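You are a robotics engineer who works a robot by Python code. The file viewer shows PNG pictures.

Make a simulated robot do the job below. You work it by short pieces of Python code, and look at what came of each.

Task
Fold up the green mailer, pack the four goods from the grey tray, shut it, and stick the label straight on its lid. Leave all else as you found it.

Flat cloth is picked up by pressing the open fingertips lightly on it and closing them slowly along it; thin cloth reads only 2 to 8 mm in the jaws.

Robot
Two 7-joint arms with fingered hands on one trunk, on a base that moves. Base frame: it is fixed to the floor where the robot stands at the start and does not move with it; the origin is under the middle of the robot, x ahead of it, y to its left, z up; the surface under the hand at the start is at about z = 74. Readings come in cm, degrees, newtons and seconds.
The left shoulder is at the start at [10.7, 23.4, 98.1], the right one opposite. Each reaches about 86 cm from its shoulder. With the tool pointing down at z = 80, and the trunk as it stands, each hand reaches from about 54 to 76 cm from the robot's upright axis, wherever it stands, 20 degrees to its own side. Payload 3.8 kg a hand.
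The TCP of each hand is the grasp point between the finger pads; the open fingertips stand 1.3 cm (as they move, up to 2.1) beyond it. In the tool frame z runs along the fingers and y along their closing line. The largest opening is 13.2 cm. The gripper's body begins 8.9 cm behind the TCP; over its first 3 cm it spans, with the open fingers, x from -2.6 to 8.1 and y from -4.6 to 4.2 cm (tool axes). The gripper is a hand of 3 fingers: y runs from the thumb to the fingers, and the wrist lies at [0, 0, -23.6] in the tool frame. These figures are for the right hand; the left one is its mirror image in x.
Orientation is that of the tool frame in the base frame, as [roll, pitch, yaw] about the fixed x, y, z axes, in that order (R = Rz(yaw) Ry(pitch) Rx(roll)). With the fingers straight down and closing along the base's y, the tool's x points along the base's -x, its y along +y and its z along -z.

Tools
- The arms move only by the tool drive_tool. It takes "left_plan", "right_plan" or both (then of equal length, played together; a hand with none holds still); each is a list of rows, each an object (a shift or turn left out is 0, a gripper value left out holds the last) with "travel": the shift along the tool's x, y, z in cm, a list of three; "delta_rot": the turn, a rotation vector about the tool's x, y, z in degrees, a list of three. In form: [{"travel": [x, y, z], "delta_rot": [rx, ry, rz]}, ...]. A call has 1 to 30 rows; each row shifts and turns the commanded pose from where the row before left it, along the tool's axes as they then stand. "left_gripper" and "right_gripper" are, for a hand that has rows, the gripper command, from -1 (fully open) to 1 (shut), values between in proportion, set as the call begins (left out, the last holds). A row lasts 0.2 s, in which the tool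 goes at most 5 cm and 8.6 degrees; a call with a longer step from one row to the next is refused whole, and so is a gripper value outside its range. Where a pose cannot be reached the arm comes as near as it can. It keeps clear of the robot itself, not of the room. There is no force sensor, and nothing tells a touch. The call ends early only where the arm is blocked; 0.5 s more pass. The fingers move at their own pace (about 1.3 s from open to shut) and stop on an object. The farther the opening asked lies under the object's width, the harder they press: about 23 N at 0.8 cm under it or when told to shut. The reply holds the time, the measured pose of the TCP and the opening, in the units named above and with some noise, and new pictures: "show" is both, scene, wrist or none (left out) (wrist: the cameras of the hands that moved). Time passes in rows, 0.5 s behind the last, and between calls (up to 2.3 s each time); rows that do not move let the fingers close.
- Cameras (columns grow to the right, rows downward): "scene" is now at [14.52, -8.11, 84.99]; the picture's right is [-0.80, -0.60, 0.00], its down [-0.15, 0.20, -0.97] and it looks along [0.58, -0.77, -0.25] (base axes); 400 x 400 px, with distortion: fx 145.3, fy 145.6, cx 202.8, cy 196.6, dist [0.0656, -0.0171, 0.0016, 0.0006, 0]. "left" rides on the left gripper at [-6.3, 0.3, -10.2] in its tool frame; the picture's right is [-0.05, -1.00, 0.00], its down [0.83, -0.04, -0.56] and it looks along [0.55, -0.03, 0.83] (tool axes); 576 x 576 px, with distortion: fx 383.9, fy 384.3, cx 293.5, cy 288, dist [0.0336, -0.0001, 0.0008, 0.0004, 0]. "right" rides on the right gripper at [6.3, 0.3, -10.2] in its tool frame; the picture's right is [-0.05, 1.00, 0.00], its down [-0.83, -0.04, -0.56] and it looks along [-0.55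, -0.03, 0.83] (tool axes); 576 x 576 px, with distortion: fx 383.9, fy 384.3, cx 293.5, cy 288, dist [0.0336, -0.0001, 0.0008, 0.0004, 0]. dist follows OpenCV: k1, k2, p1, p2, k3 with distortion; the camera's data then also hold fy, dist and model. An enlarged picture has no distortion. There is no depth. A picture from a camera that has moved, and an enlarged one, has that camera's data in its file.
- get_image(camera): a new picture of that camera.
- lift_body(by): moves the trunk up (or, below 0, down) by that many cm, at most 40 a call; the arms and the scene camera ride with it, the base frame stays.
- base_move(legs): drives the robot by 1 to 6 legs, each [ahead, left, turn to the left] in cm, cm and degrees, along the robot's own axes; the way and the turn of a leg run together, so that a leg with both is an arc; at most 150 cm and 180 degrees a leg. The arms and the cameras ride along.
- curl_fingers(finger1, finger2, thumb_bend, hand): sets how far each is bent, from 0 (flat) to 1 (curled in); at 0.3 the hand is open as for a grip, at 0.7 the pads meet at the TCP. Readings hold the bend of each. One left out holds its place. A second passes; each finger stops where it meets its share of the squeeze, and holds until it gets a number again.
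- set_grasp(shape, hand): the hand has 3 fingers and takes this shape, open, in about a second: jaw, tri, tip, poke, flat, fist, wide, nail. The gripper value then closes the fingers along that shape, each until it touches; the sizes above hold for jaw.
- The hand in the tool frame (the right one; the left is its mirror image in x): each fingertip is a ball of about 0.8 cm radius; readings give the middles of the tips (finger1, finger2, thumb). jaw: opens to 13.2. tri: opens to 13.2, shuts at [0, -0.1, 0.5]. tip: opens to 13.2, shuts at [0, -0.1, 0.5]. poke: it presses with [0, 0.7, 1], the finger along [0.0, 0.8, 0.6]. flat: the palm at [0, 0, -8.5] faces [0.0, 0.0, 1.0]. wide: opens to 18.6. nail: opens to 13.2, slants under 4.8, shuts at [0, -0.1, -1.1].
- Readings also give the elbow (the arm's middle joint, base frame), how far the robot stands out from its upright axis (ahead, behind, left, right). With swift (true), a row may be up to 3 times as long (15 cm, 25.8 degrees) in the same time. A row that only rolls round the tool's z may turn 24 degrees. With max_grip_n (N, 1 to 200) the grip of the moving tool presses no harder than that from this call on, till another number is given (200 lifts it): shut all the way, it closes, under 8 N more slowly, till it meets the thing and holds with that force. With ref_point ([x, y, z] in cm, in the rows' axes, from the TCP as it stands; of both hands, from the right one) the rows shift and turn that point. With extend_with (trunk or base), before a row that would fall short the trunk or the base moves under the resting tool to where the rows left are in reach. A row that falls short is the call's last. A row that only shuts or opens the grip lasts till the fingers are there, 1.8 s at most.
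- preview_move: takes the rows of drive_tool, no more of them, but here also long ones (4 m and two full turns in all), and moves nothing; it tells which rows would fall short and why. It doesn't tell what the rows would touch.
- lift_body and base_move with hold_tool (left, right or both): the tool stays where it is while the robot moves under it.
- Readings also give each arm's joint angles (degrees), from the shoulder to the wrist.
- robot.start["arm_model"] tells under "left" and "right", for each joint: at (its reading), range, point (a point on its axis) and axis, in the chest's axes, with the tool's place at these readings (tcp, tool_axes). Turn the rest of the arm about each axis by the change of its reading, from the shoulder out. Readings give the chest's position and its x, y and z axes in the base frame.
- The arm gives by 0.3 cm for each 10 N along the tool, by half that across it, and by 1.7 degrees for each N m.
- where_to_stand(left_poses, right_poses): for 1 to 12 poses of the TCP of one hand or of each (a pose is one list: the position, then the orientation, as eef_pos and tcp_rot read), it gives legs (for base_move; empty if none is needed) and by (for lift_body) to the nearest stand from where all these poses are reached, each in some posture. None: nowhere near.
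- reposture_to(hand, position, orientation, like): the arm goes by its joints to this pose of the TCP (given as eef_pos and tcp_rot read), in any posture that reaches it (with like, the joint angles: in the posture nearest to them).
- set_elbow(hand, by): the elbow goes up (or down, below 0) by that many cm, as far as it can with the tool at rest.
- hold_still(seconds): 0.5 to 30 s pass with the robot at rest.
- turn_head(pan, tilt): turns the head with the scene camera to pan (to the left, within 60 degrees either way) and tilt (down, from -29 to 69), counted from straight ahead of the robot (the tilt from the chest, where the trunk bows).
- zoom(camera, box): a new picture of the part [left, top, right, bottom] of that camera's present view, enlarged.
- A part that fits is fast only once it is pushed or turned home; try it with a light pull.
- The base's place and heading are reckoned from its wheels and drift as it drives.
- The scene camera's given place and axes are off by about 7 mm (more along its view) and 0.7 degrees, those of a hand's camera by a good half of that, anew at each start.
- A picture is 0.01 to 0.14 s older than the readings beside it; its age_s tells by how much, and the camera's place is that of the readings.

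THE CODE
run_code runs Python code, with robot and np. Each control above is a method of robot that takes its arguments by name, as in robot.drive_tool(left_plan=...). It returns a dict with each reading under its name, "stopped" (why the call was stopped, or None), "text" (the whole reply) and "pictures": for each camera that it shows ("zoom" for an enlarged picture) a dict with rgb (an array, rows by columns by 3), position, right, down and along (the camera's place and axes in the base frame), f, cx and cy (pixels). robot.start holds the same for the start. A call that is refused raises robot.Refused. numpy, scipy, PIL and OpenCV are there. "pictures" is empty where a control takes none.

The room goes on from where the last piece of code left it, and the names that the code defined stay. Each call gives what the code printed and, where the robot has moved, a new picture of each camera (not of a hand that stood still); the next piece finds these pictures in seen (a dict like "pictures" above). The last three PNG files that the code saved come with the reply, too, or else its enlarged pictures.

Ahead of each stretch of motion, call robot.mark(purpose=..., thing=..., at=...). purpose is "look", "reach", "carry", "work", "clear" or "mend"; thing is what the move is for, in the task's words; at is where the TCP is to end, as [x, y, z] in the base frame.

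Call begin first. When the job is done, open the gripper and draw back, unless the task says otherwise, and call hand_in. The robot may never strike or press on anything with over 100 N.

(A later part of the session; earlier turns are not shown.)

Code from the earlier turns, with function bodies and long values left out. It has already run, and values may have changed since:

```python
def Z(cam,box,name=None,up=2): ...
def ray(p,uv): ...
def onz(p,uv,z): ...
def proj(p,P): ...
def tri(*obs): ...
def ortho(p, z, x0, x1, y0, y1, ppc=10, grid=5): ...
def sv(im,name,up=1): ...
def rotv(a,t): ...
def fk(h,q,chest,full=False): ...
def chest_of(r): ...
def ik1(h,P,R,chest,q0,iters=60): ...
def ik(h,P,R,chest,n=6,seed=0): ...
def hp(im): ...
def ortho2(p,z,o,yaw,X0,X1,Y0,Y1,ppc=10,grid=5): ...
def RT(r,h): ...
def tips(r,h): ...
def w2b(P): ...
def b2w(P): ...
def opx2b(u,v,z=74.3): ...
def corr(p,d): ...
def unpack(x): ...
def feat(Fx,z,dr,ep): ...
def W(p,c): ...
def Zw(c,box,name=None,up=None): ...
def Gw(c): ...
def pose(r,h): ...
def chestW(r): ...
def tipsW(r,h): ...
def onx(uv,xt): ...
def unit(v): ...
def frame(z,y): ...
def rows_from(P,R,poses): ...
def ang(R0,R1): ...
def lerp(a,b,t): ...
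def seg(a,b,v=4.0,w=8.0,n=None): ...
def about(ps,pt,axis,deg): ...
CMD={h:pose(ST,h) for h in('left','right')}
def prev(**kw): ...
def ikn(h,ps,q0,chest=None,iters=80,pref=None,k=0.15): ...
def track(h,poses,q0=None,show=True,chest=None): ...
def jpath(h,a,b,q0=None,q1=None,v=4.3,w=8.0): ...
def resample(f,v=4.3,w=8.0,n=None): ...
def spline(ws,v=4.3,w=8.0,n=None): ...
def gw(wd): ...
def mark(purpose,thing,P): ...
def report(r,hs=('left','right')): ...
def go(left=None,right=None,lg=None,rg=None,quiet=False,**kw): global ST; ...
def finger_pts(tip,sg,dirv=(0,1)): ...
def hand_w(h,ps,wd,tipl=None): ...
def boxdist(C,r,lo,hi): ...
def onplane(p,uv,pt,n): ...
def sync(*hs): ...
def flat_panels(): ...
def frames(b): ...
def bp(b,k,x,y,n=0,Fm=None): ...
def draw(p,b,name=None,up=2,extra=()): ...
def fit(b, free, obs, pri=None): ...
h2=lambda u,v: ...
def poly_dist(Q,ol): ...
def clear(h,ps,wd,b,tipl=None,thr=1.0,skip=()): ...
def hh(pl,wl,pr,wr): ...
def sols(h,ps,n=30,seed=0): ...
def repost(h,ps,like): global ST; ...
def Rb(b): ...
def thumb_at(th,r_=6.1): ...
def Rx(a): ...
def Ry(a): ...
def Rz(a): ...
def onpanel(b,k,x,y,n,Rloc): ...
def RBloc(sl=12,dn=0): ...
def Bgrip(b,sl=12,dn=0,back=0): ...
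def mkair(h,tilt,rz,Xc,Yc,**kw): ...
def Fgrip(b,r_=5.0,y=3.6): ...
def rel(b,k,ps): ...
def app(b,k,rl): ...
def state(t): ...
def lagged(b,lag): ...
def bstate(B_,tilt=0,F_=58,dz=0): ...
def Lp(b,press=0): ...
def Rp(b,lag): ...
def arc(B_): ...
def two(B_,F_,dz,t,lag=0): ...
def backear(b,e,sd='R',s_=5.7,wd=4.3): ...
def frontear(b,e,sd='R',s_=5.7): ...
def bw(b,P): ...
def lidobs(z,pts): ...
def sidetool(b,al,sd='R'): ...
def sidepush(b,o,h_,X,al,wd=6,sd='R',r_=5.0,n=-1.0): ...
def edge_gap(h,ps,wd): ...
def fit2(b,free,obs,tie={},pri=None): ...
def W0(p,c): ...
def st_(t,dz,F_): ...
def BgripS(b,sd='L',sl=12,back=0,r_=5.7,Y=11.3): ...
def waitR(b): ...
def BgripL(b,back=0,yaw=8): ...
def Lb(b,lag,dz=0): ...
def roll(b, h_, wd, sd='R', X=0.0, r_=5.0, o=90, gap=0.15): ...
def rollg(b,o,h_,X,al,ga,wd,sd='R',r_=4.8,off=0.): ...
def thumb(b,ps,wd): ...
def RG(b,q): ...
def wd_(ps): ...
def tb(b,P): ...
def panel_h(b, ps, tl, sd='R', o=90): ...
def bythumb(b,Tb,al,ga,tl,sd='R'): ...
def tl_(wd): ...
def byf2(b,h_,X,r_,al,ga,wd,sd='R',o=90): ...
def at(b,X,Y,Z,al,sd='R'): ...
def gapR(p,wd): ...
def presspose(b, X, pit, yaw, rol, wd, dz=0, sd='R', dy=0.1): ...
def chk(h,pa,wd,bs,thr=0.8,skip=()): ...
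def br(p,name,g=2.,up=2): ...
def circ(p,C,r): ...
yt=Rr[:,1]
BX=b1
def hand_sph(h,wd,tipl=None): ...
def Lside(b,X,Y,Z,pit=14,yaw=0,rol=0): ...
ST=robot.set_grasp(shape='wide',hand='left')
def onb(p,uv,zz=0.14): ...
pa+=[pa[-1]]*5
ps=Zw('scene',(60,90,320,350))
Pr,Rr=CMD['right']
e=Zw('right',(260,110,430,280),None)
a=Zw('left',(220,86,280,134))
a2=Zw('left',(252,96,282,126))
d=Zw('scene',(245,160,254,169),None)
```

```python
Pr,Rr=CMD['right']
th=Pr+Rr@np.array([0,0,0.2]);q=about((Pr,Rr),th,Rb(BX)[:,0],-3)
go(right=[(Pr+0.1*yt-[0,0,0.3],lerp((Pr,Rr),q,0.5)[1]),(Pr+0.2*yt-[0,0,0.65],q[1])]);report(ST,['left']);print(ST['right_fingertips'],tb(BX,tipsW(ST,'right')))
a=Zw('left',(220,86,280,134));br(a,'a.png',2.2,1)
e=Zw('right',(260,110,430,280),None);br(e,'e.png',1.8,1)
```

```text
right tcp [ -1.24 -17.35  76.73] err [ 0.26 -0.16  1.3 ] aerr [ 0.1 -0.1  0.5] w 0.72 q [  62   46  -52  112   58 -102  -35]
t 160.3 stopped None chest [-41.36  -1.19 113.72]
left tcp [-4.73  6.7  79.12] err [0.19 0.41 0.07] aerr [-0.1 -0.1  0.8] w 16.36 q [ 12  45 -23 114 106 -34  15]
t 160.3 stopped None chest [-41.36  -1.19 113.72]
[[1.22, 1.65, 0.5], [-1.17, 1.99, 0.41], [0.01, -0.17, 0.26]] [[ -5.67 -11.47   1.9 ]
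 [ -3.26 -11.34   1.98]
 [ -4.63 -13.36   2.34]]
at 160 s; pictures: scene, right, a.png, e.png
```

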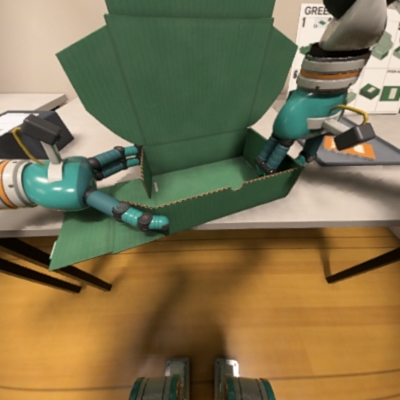

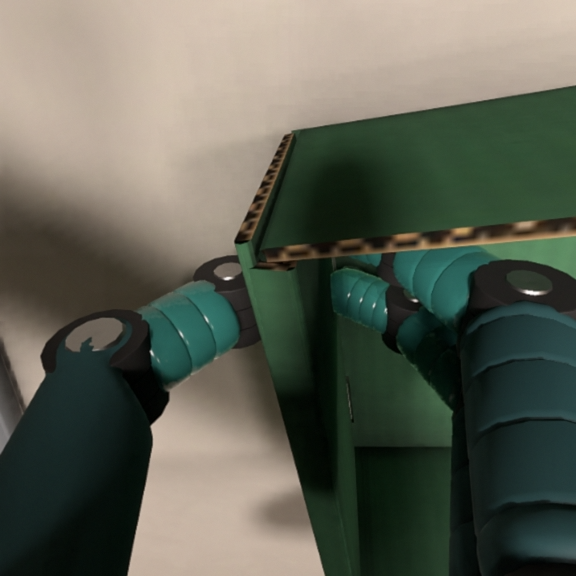

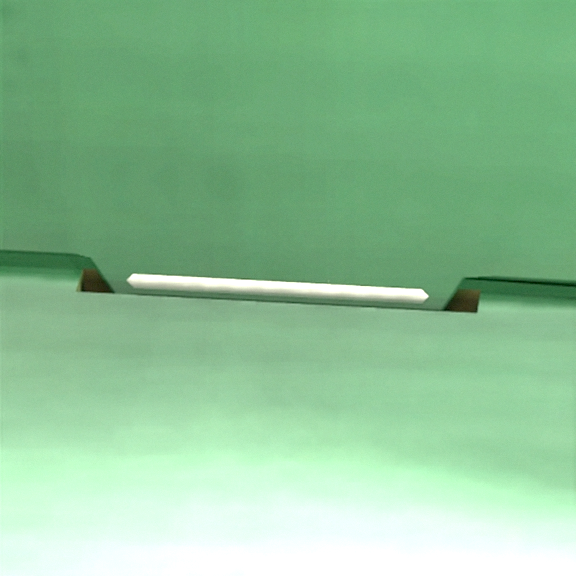

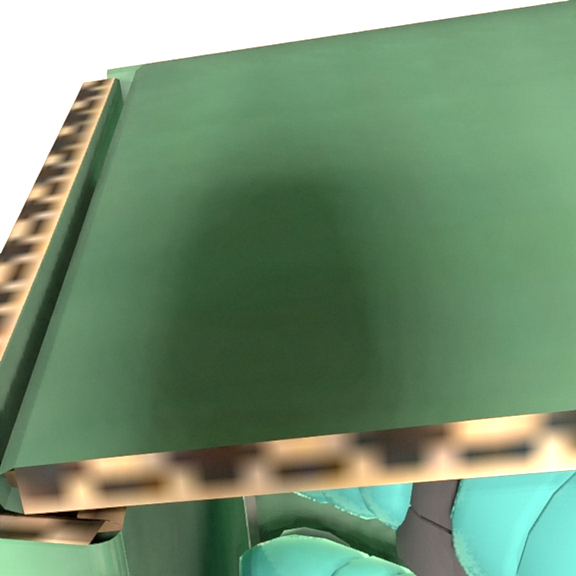

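```python
go(left=[CMD['left']]*3,lg=0.2,max_grip_n=6);report(ST,['right']);print(ST['right_fingertips'],ST['left_fingertips'])
a=Zw('left',(220,86,280,134));br(a,'a.png',2.2,1)
e=Zw('right',(200,110,400,310),None);br(e,'e.png',1.8,1)
```

```text
left tcp [-4.84  6.66 79.15] err [0.08 0.37 0.1 ] aerr [ 0.  -0.1  0.7] w 16.46 q [ 12  45 -23 114 106 -34  15]
t 161.4 stopped None chest [-41.34  -1.2  113.7 ]
right tcp [ -1.25 -17.33  76.72] err [ 0.25 -0.14  1.29] aerr [ 0.  -0.1  0.5] w 0.72 q [  62   46  -52  113   58 -102  -35]
t 161.4 stopped None chest [-41.34  -1.2  113.7 ]
[[1.22, 1.65, 0.5], [-1.17, 1.99, 0.41], [0.01, -0.17, 0.26]] [[-1.24, 8.5, -0.21], [1.19, 8.26, -0.1], [-0.09, -9.17, -0.81]]
at 161 s; pictures: scene, a.png, e.png
```

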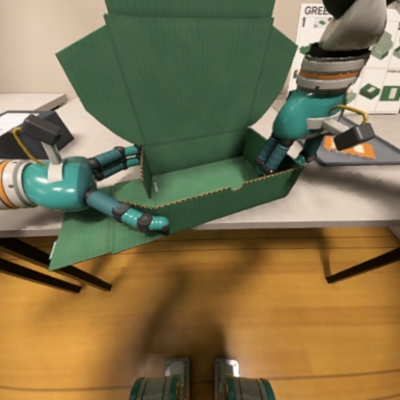

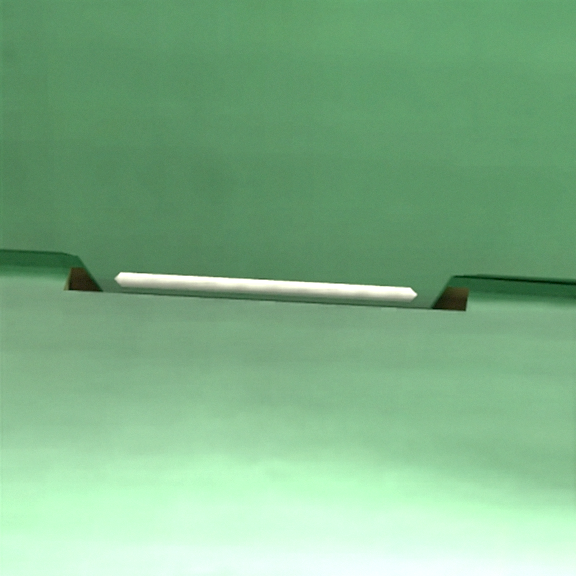

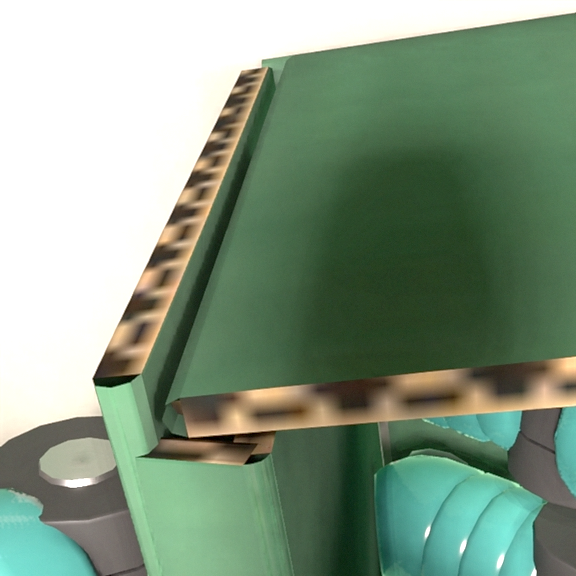

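```python
Pr,Rr=CMD['right']
go(right=[(Pr+[0.1,-0.05,0.5],Rr),(Pr+[0.15,-0.1,1.0],Rr)],quiet=True)
ST=robot.curl_fingers(finger1=0.58,finger2=0.58,hand='right');report(ST);print(tb(BX,tipsW(ST,'right')),ST['right_fingertips'],ST['right_bend'])
a=Zw('left',(205,40,400,140));br(a,'a.png',2,1)
e=Zw('right',(200,110,440,350),None);br(e,'e.png',1.5,1)
```

```text
left tcp [-4.87  6.41 79.05] err [ 0.05  0.13 -0.  ] aerr [-0.1 -0.1  0.4] w 16.39 q [ 12  45 -23 114 106 -34  15]
right tcp [ -1.16 -17.26  76.45] err [0.19 0.03 0.02] aerr [-0.6  0.3  0.4] w 2.06 q [  62   46  -53  112   58 -102  -35]
t 163.2 stopped None chest [-41.3   -1.19 113.75]
[[ -5.43 -10.17   1.36]
 [ -3.03 -10.38   1.6 ]
 [ -4.54 -13.66   1.98]] [[1.2, 2.92, 0.62], [-1.21, 2.91, 0.37], [-0.01, -0.52, 0.38]] [0.57, 0.57, 0.7]
at 163 s; pictures: scene, right, a.png, e.png
```

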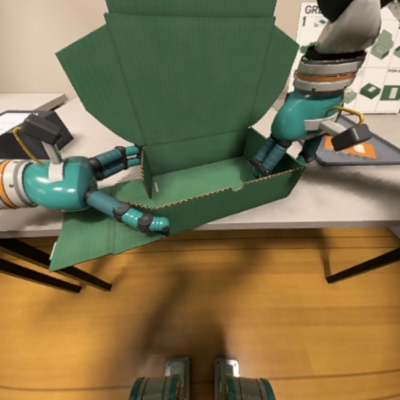

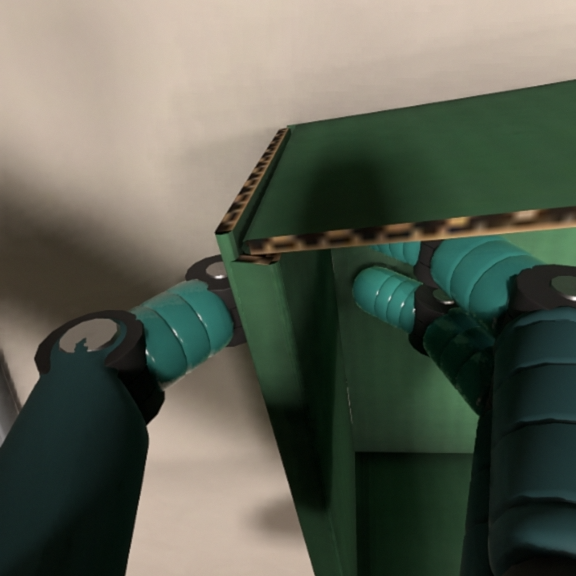

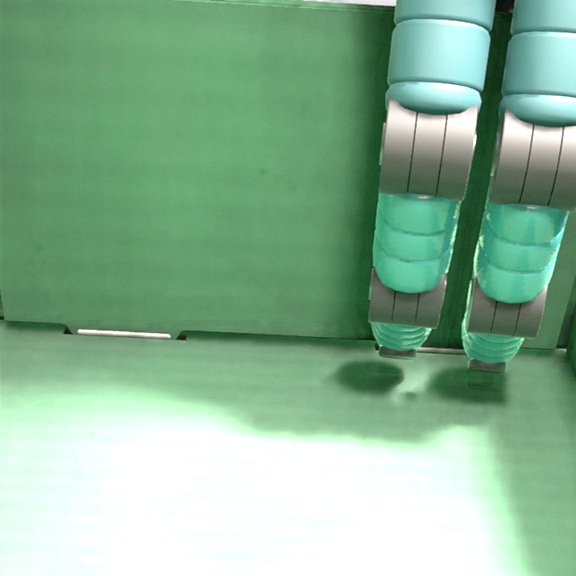

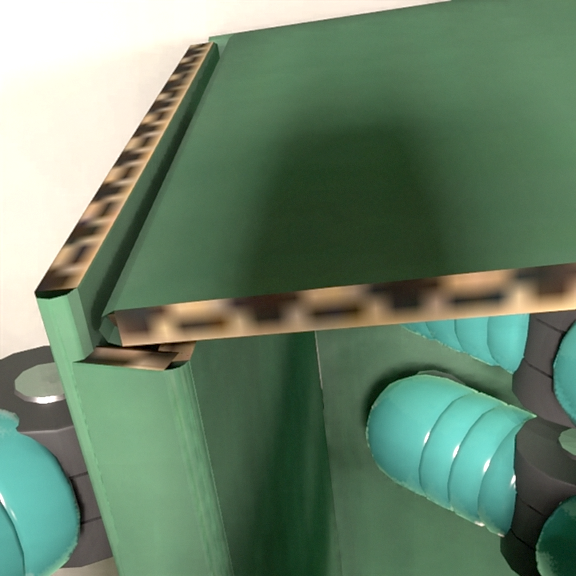

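```python
a=Zw('left',(220,86,280,134));br(a,'a.png',2.2,1)
ps=Zw('scene',(60,90,320,350));pr_=Gw('right');pl_=Gw('left');draw(ps,dict(BX,F=91,B=91),'s.png');draw(pr_,dict(BX,F=91,B=91),'r.png')
```

```text
at 163 s; pictures: a.png, s.png, r.png
```

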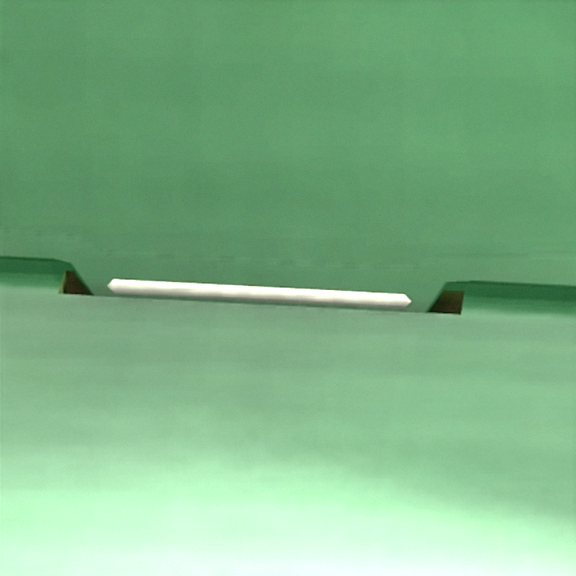

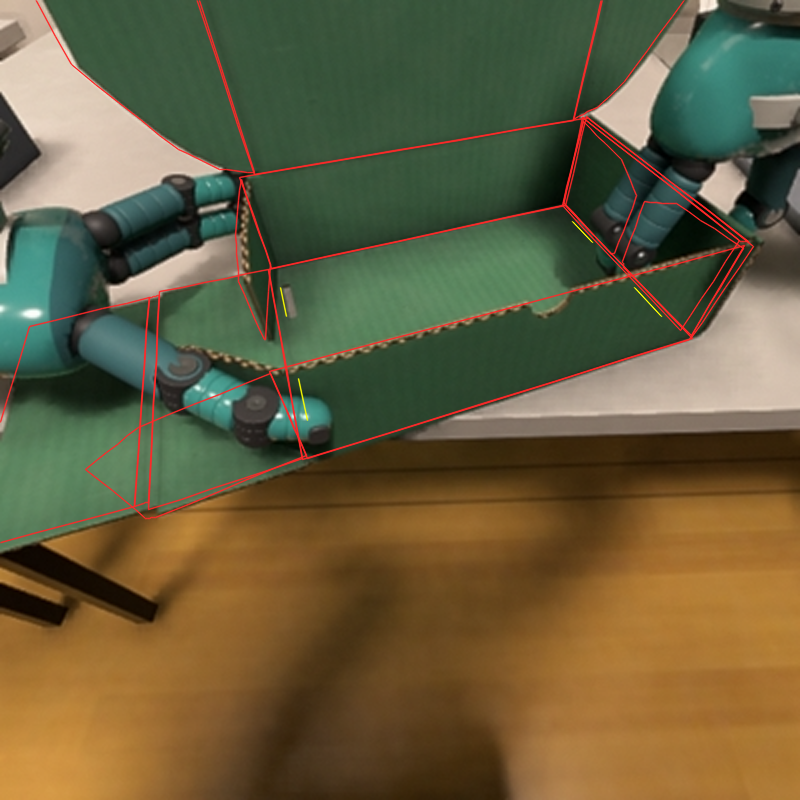

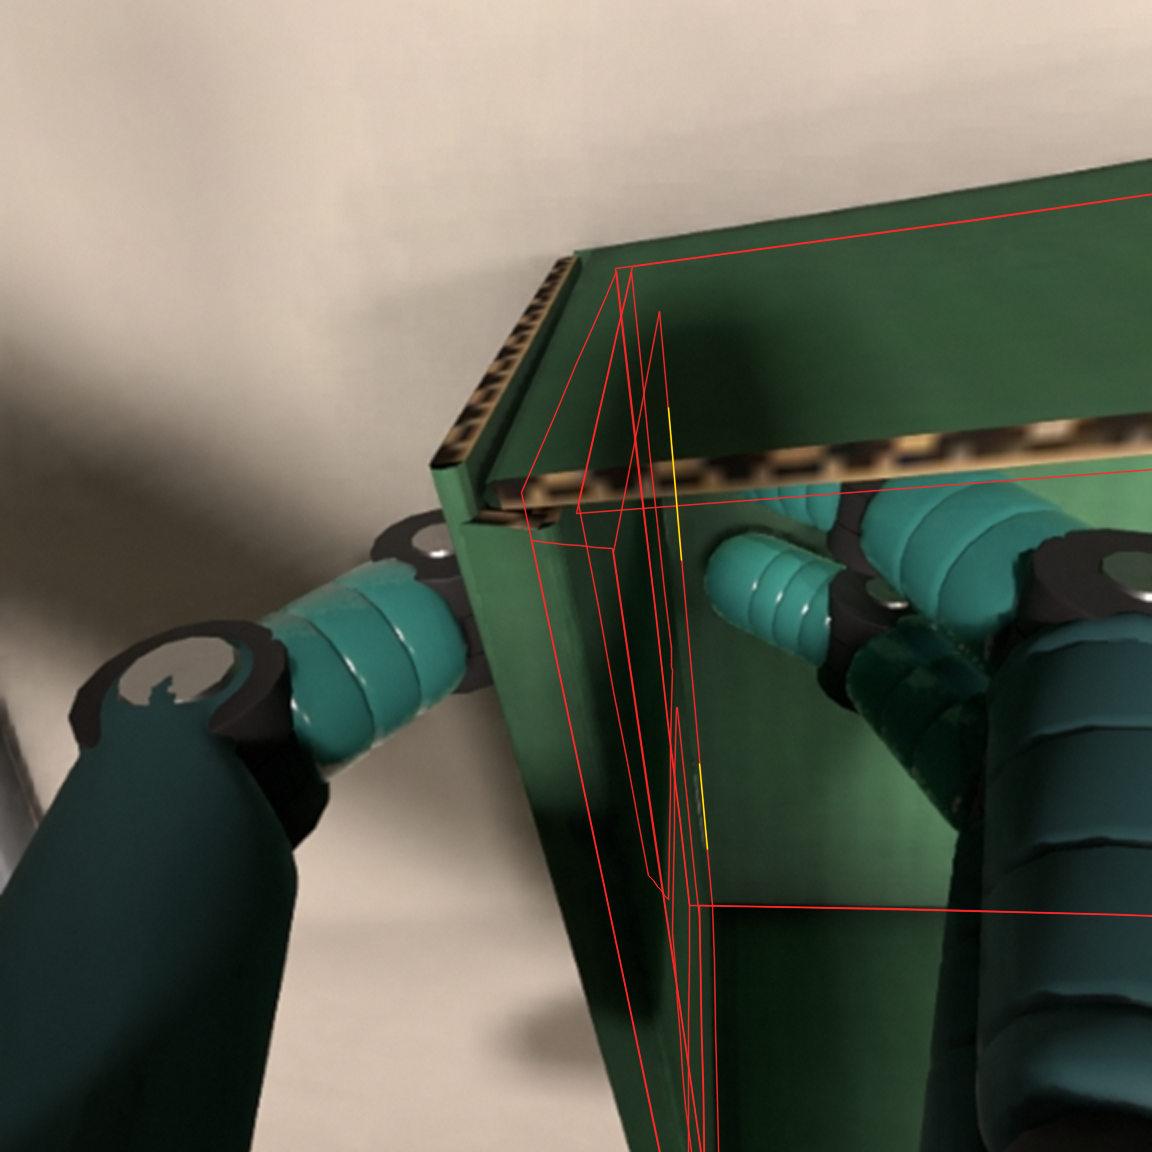

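```python
obs=[(ps,h2(288,285),'base',5.8,11.55),(ps,h2(294,317),'base',2.65,11.55),(ps,h2(699,333),'F',-7.95,-12.05,-0.14),(ps,h2(551,300),'F',-15.25,0),(ps,h2(246,171),'B',15.3,11.6),(ps,h2(161,291),'oL',8.05,19.65),(ps,h2(563,206),'base',7.8,-11.35,0.14),
(pr_,h2(565,259),'oR',-7.9,-12.3),(pr_,h2(448,464),'oR',-8.05,-19.65),(pr_,h2(498,495),'F',-15.25,-11.95),(pr_,h2(545,524),'iR',-7.62,-20.35),(pr_,h2(698,765),'base',2.65,-11.3,0.14),(pr_,h2(714,906),'base',7.8,-11.3,0.14)]
b1=fit2(dict(BX,F=91,B=91,sR=79,iR=99,eFL=55),['x','y','rz','F','B','oR'],obs)
BX=b1;draw(pr_,b1,'r.png',up=1)
c0=CMD['right'];cb=rel(BX,'base',c0)[0];print(cb)
top=at(BX,-1.0,-11.8,10.6,90)
u1=(c0[0]+[0,0,0.8],c0[1]);u2=(bp(BX,'base',cb[0]+0.6,cb[1],6.3),lerp(c0,top,0.4)[1]);u3=(bp(BX,'base',-2.5,-11.9,10.0),lerp(c0,top,0.8)[1])
chk('right',[u1,u2,u3],5.5,BX,thr=0.8);chk('right',[top],0,BX,thr=2)
r=prev(right=[u1,u2,u3,top]);track('right',[top])
```

```text
{'x': -1.3, 'y': -3.9, 'rz': 20.1, 'F': 90.4, 'B': 84.6, 'oR': 89.5} res [0.14 0.11 0.4  0.07 0.39 0.29 0.21 0.26 0.17 0.11 0.1  0.04 0.05]
[ -4.61 -12.56   2.28]
0 [ -1.  -11.8  10.6] {'sR': (1.8, 'f2dist-'), 'iR': (1.9, 'f1dist-')}
every row is in reach
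right fingertips at the last pose, as now bent (base frame): [[37.6, -56.5, 84.2], [40.0, -56.3, 84.4], [39.2, -59.8, 84.4]]
[  1.8 -15.3  84.8] [ 84  55 -64 110  80 -90 -39] e0.0 elb [-11. -43. 109.] wr [  2. -15. 108.]
at 163 s; pictures: scene, r.png
```

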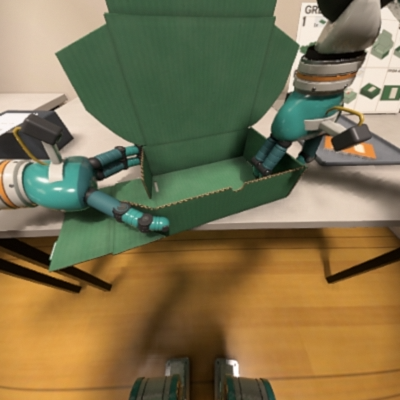

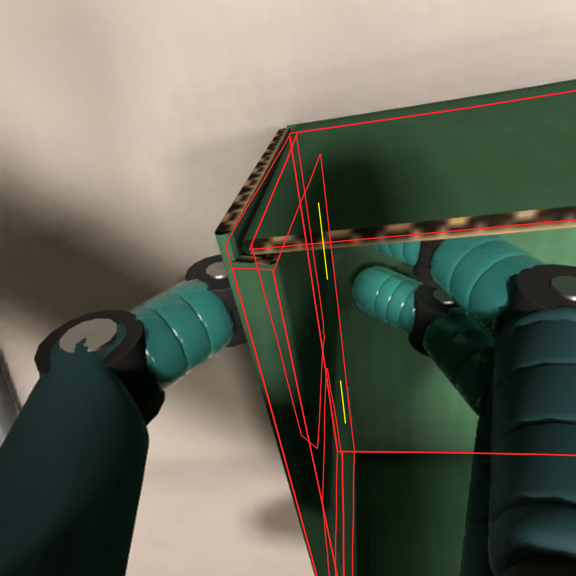

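```python
BX['B']=90.5
top=at(BX,-2.0,-11.8,10.2,90)
mark('work','top of the right wall of the mailer',top[0])
go(right=[u1,u2,(bp(BX,'base',-2.5,-11.9,10.2),u3[1])],rg=gw(5.0),quiet=True)
go(right=[top,top,top],rg=1.0);print(tb(BX,tipsW(ST,'right')),ST['right_fingertips'])
pr_=Zw('right',(180,120,460,400));draw(pr_,BX,'r.png',extra=[circ(pr_,c,0.8) for c in tipsW(ST,'right')])
a=Zw('left',(220,86,280,134));br(a,'a.png',2.2,1)
ps=Zw('scene',(230,100,330,200));draw(ps,BX,'s.png',extra=[circ(ps,c,0.8) for c in tipsW(ST,'right')])
```

```text
right tcp [  1.27 -15.49  84.36] err [0.43 0.19 0.01] aerr [-0.4  0.5  0.3] w 2.25 q [  74   50  -52  110   74 -100  -41]
t 166.1 stopped None chest [-41.31  -1.19 113.77]
[[ -2.65  -9.98   9.66]
 [ -0.36  -9.72   9.75]
 [ -1.6  -13.88   9.87]] [[1.1, 1.79, 0.56], [-1.19, 2.04, 0.44], [0.07, -2.11, 0.35]]
at 167 s; pictures: scene, right, r.png, a.png, s.png
```

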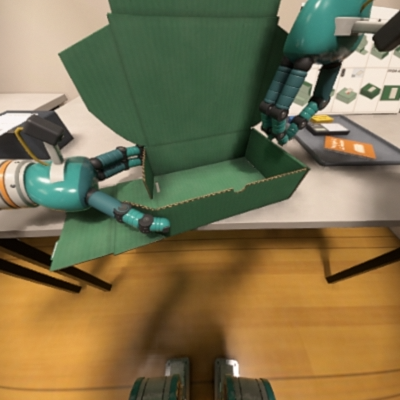

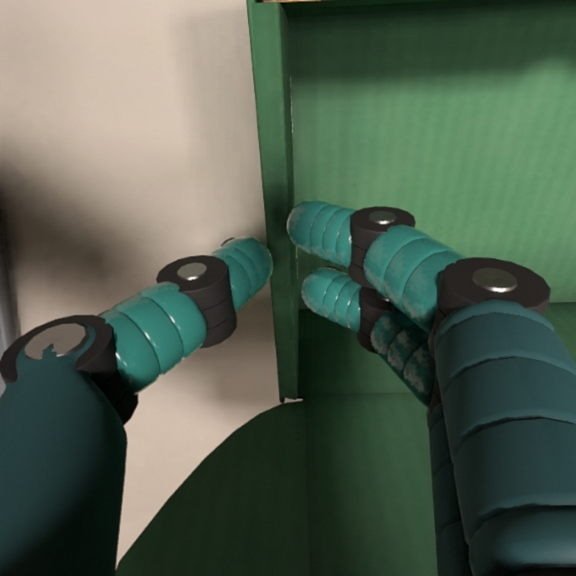

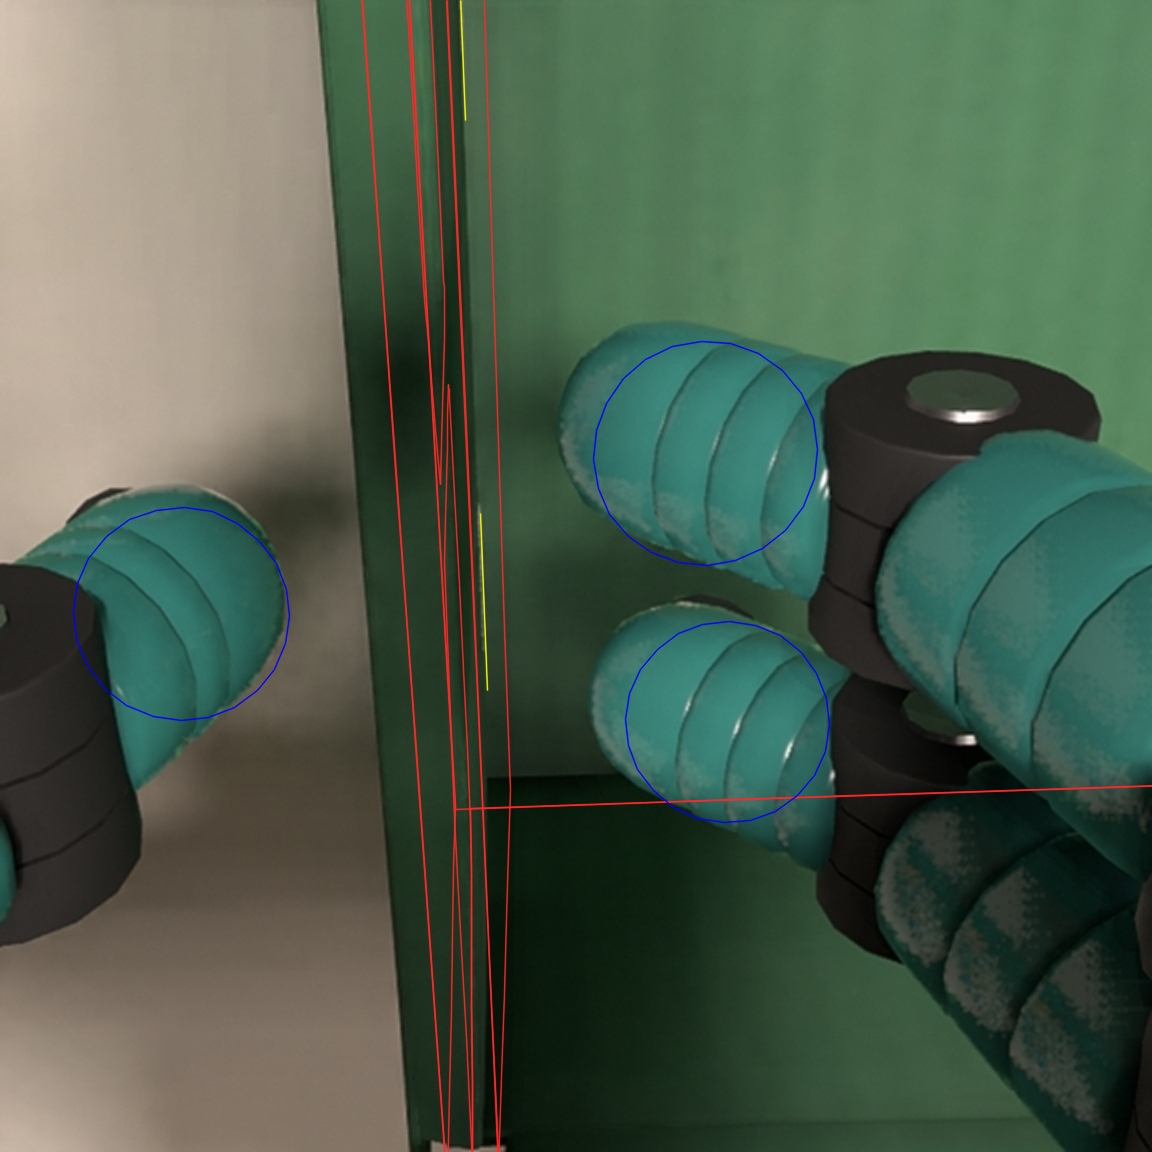

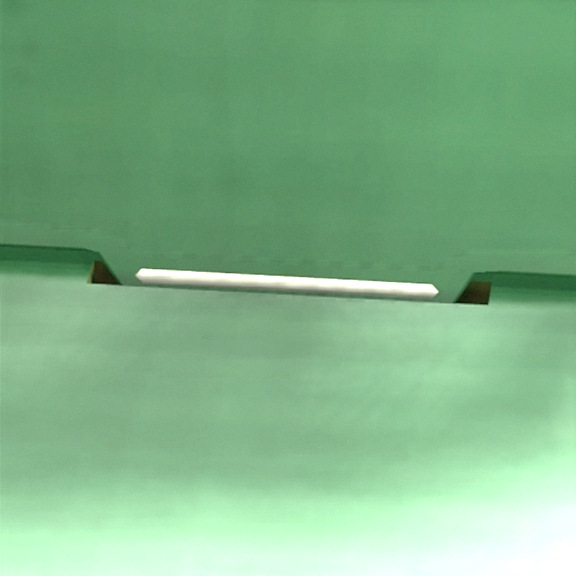

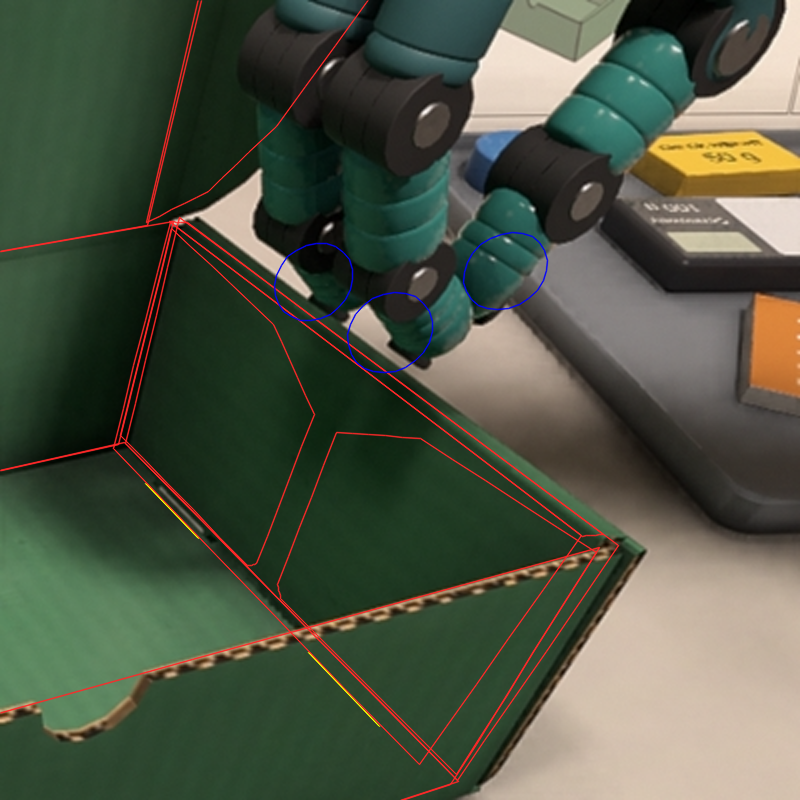

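```python
pr_=Zw('right',(180,120,460,400));sv(pr_['rgb'],'r.png',2)
ps=Zw('scene',(250,110,300,160));br(ps,'s.png',1.3)
print(tb(BX,pr_['position']))
```

```text
[[ -7.6  -11.52  20.13]]
at 167 s; pictures: r.png, s.png
```

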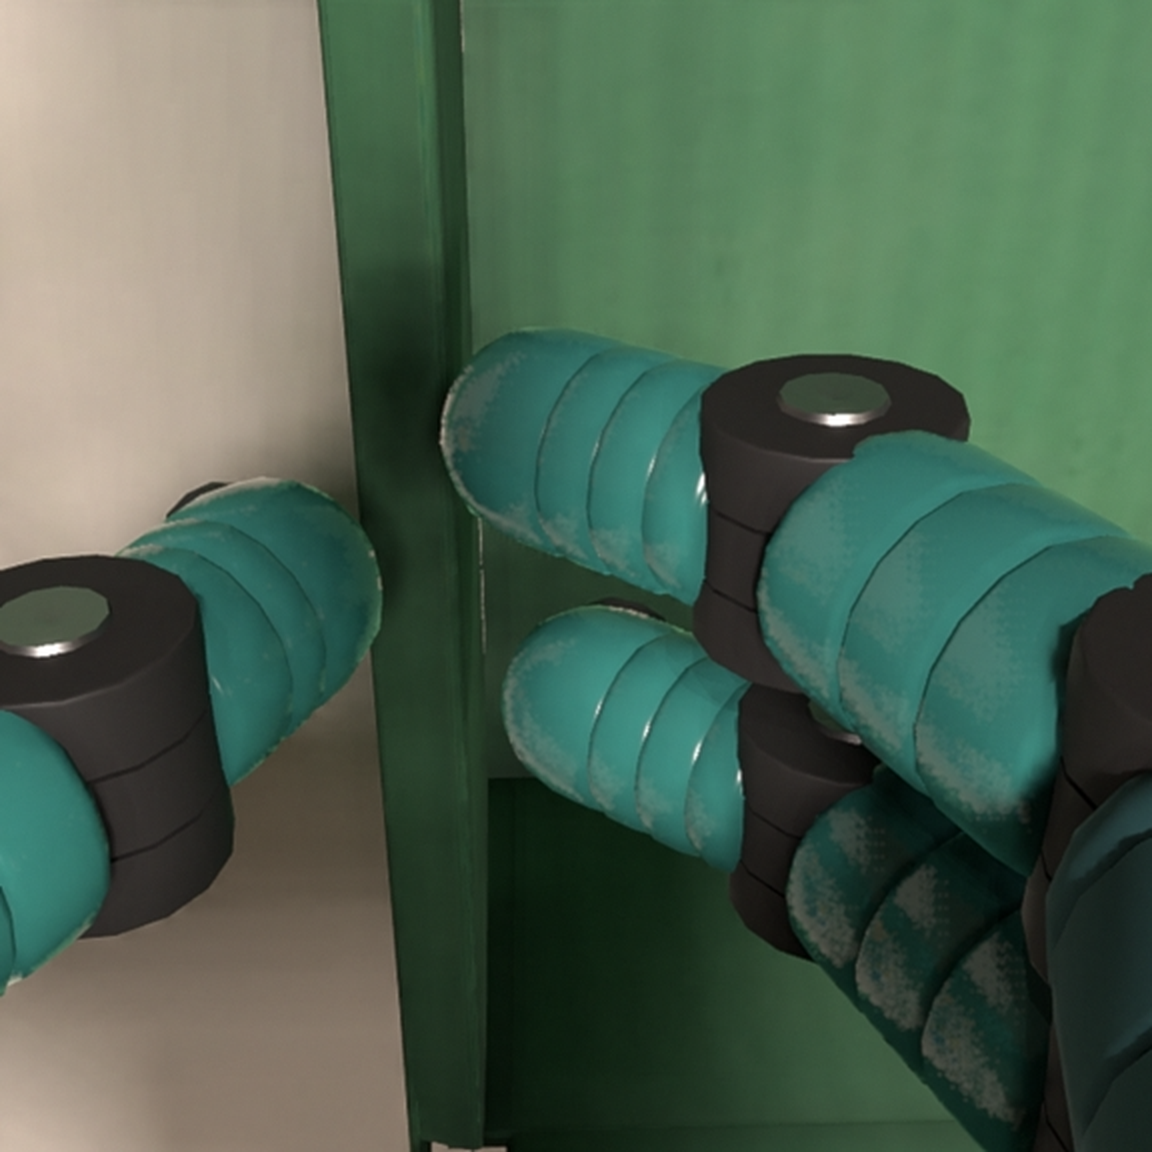

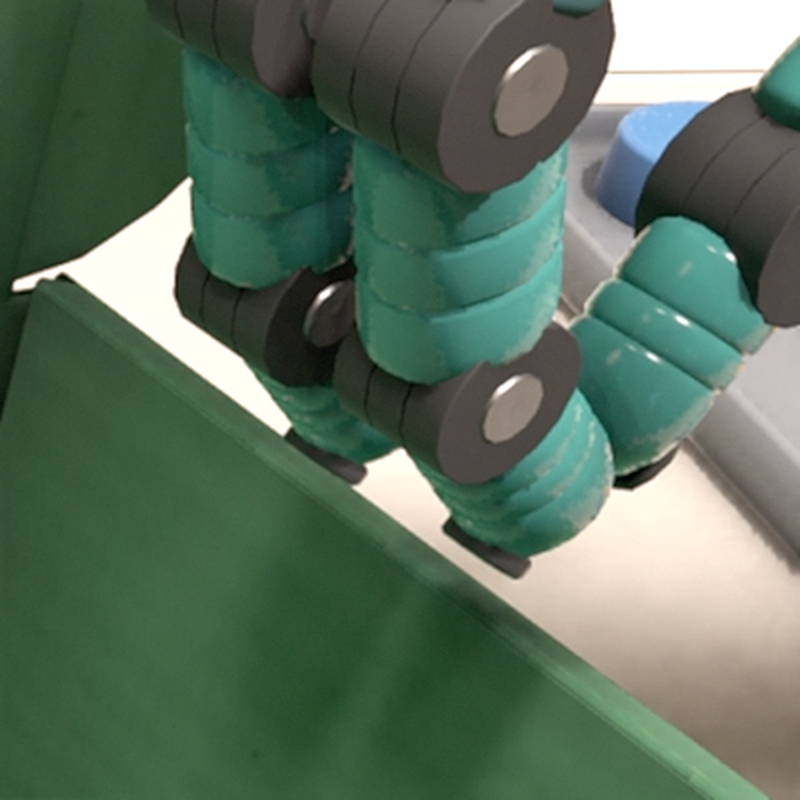

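```python
Pr,Rr=CMD['right'];dy=Rb(BX)[:,1]
pa=[(Pr,Rr),(Pr-0.05*dy-[0,0,0.3],Rr),(Pr-0.05*dy-[0,0,1.0],Rr),(Pr-0.05*dy-[0,0,1.7],Rr),(Pr-0.05*dy-[0,0,2.2],Rr)]
go(right=pa,rg=1.0,max_grip_n=9);print(tb(BX,tipsW(ST,'right')),ST['right_fingertips'],ST['left_fingertips'])
pr_=Zw('right',(180,120,460,400));sv(pr_['rgb'],'r.png',1)
ps=Zw('scene',(250,115,300,165));br(ps,'s.png',1.3)
a=Zw('left',(220,86,280,134));br(a,'a.png',2.2,1)
```

```text
right tcp [  1.21 -15.69  82.84] err [0.35 0.04 0.69] aerr [-0.2  0.2  0.4] w 0.0 q [ 73  50 -53 110  72 -98 -42]
t 168.2 stopped None chest [-41.33  -1.25 113.78]
[[ -2.85 -11.64   8.3 ]
 [ -0.55 -11.57   8.3 ]
 [ -1.69 -12.33   8.4 ]] [[1.19, 0.3, 0.39], [-1.11, 0.36, 0.39], [0.03, -0.39, 0.29]] [[-1.19, 8.44, -0.13], [1.17, 8.28, -0.04], [0.0, -9.29, -0.83]]
at 168 s; pictures: scene, right, r.png, s.png, a.png
```

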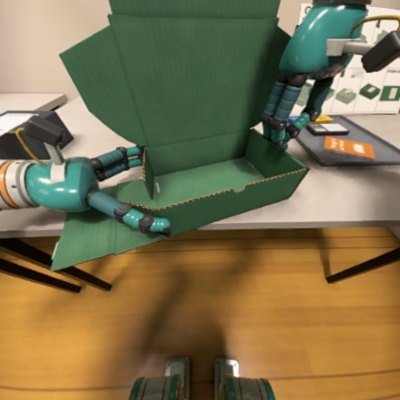

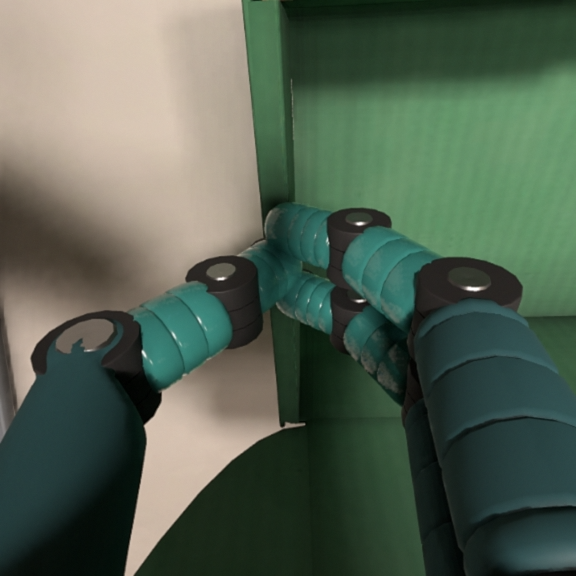

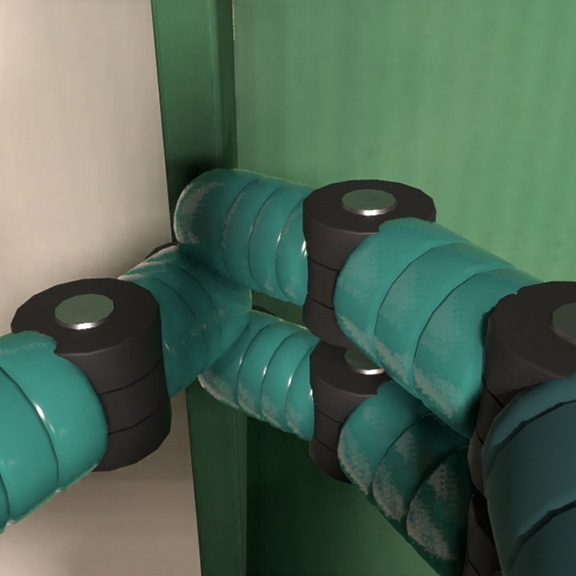

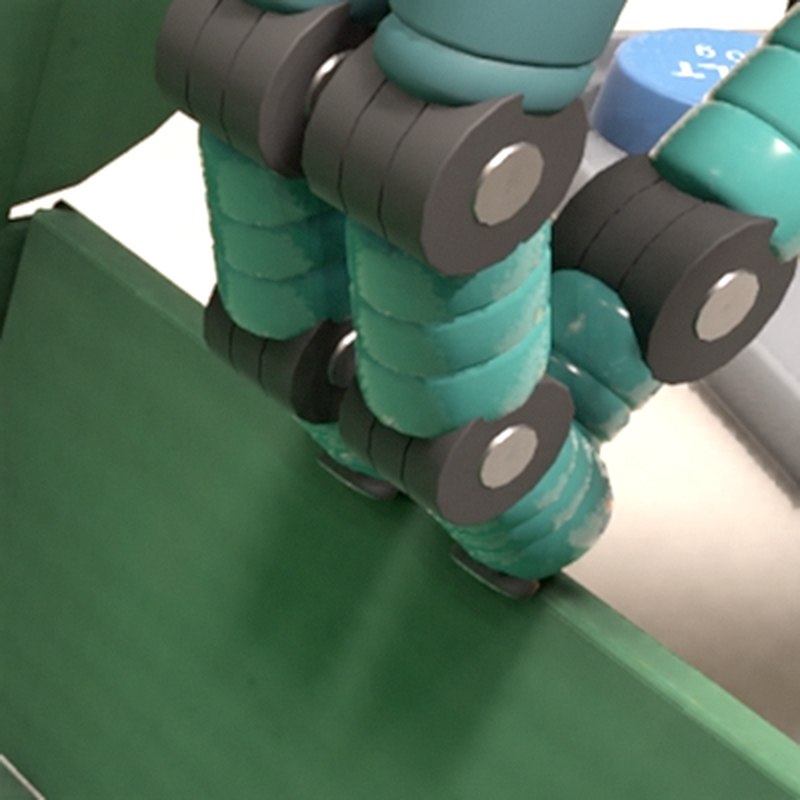

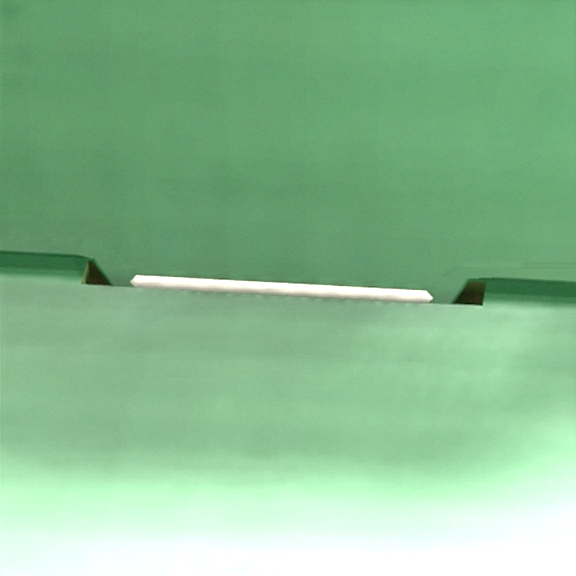

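```python
Pr,Rr=CMD['right']
pa=[(Pr-0.05*dy-[0,0,0.45],Rr),(Pr-0.1*dy-[0,0,0.85],Rr)]
go(right=pa);print(tb(BX,tipsW(ST,'right')),ST['right_fingertips'])
ps=Zw('scene',(240,115,310,185));br(ps,'s.png',1.3)
a=Zw('left',(220,86,280,134));br(a,'a.png',2.2,1)
```

```text
right tcp [  1.2  -15.63  82.93] err [0.31 0.19 1.63] aerr [-0.2 -0.1  0.4] w 0.0 q [ 72  50 -53 110  72 -98 -42]
t 168.8 stopped None chest [-41.45  -1.13 113.77]
[[ -2.84 -11.59   8.39]
 [ -0.54 -11.51   8.39]
 [ -1.58 -12.12   8.56]] [[1.19, 0.3, 0.39], [-1.11, 0.36, 0.39], [-0.06, -0.24, 0.22]]
at 169 s; pictures: scene, s.png, a.png
```

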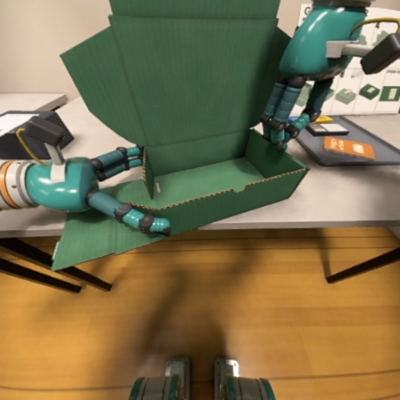

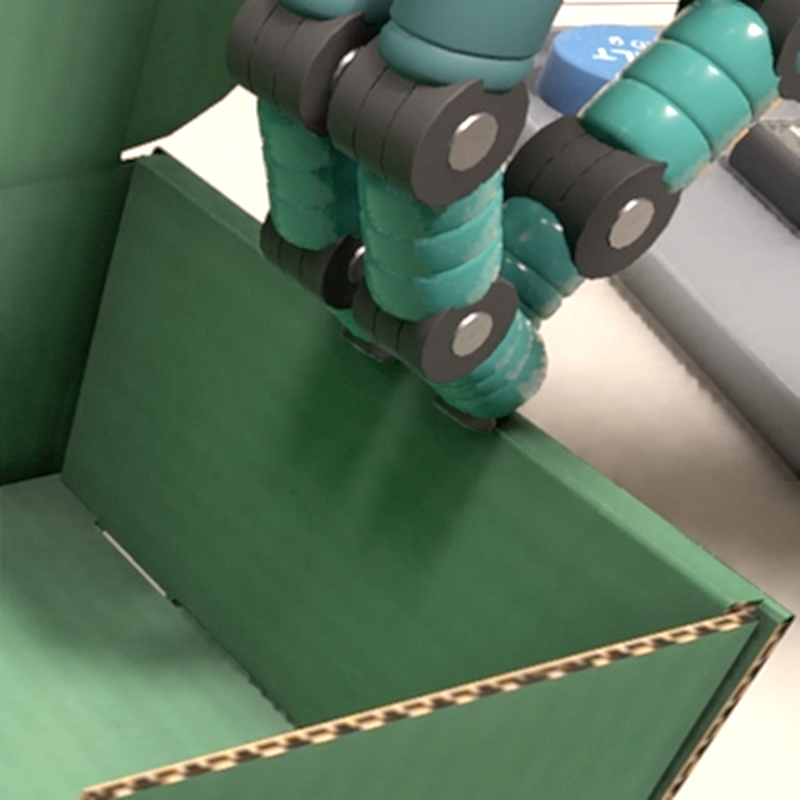

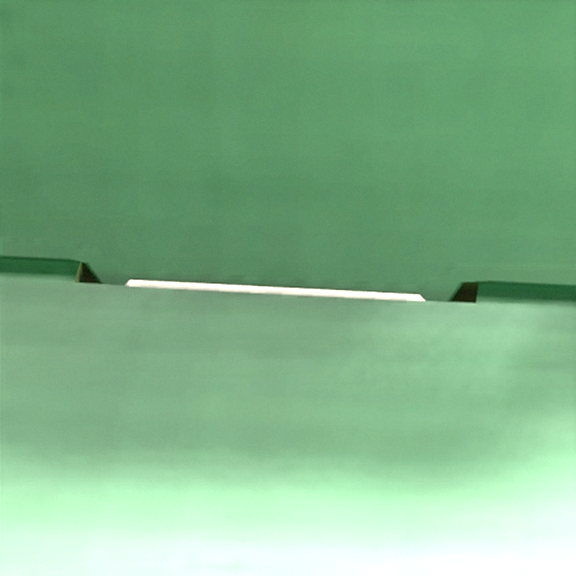

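```python
Pr,Rr=CMD['right']
go(right=[(Pr-0.05*dy-[0,0,0.35],Rr)]);print(tb(BX,tipsW(ST,'right')),ST['right_fingertips'])
a=Zw('left',(220,86,280,134));br(a,'a.png',2.2,1)
go(right=[(Pr+[0,0,1.2],Rr),(Pr+[0,0,2.8],Rr)])
a=Zw('left',(220,86,280,134));br(a,'a2.png',2.2,1)
a=Zw('left',(325,92,385,140));br(a,'a3.png',2.2,1)
```

```text
right tcp [  1.19 -15.48  82.8 ] err [0.28 0.38 1.85] aerr [-0.1 -0.3  0.4] w 0.0 q [ 72  50 -53 110  72 -98 -42]
t 169.3 stopped None chest [-41.48  -1.1  113.76]
[[ -2.79 -11.45   8.25]
 [ -0.49 -11.37   8.26]
 [ -1.54 -11.98   8.43]] [[1.19, 0.3, 0.39], [-1.11, 0.36, 0.39], [-0.06, -0.24, 0.22]]
right tcp [  1.21 -15.83  84.23] err [ 0.32 -0.01  0.13] aerr [-0.4  0.2  0.3] w 0.0 q [  74   51  -52  111   74 -100  -41]
t 170.5 stopped None chest [-41.11  -1.24 113.71]
at 170 s; pictures: scene, right, a.png, a2.png, a3.png
```

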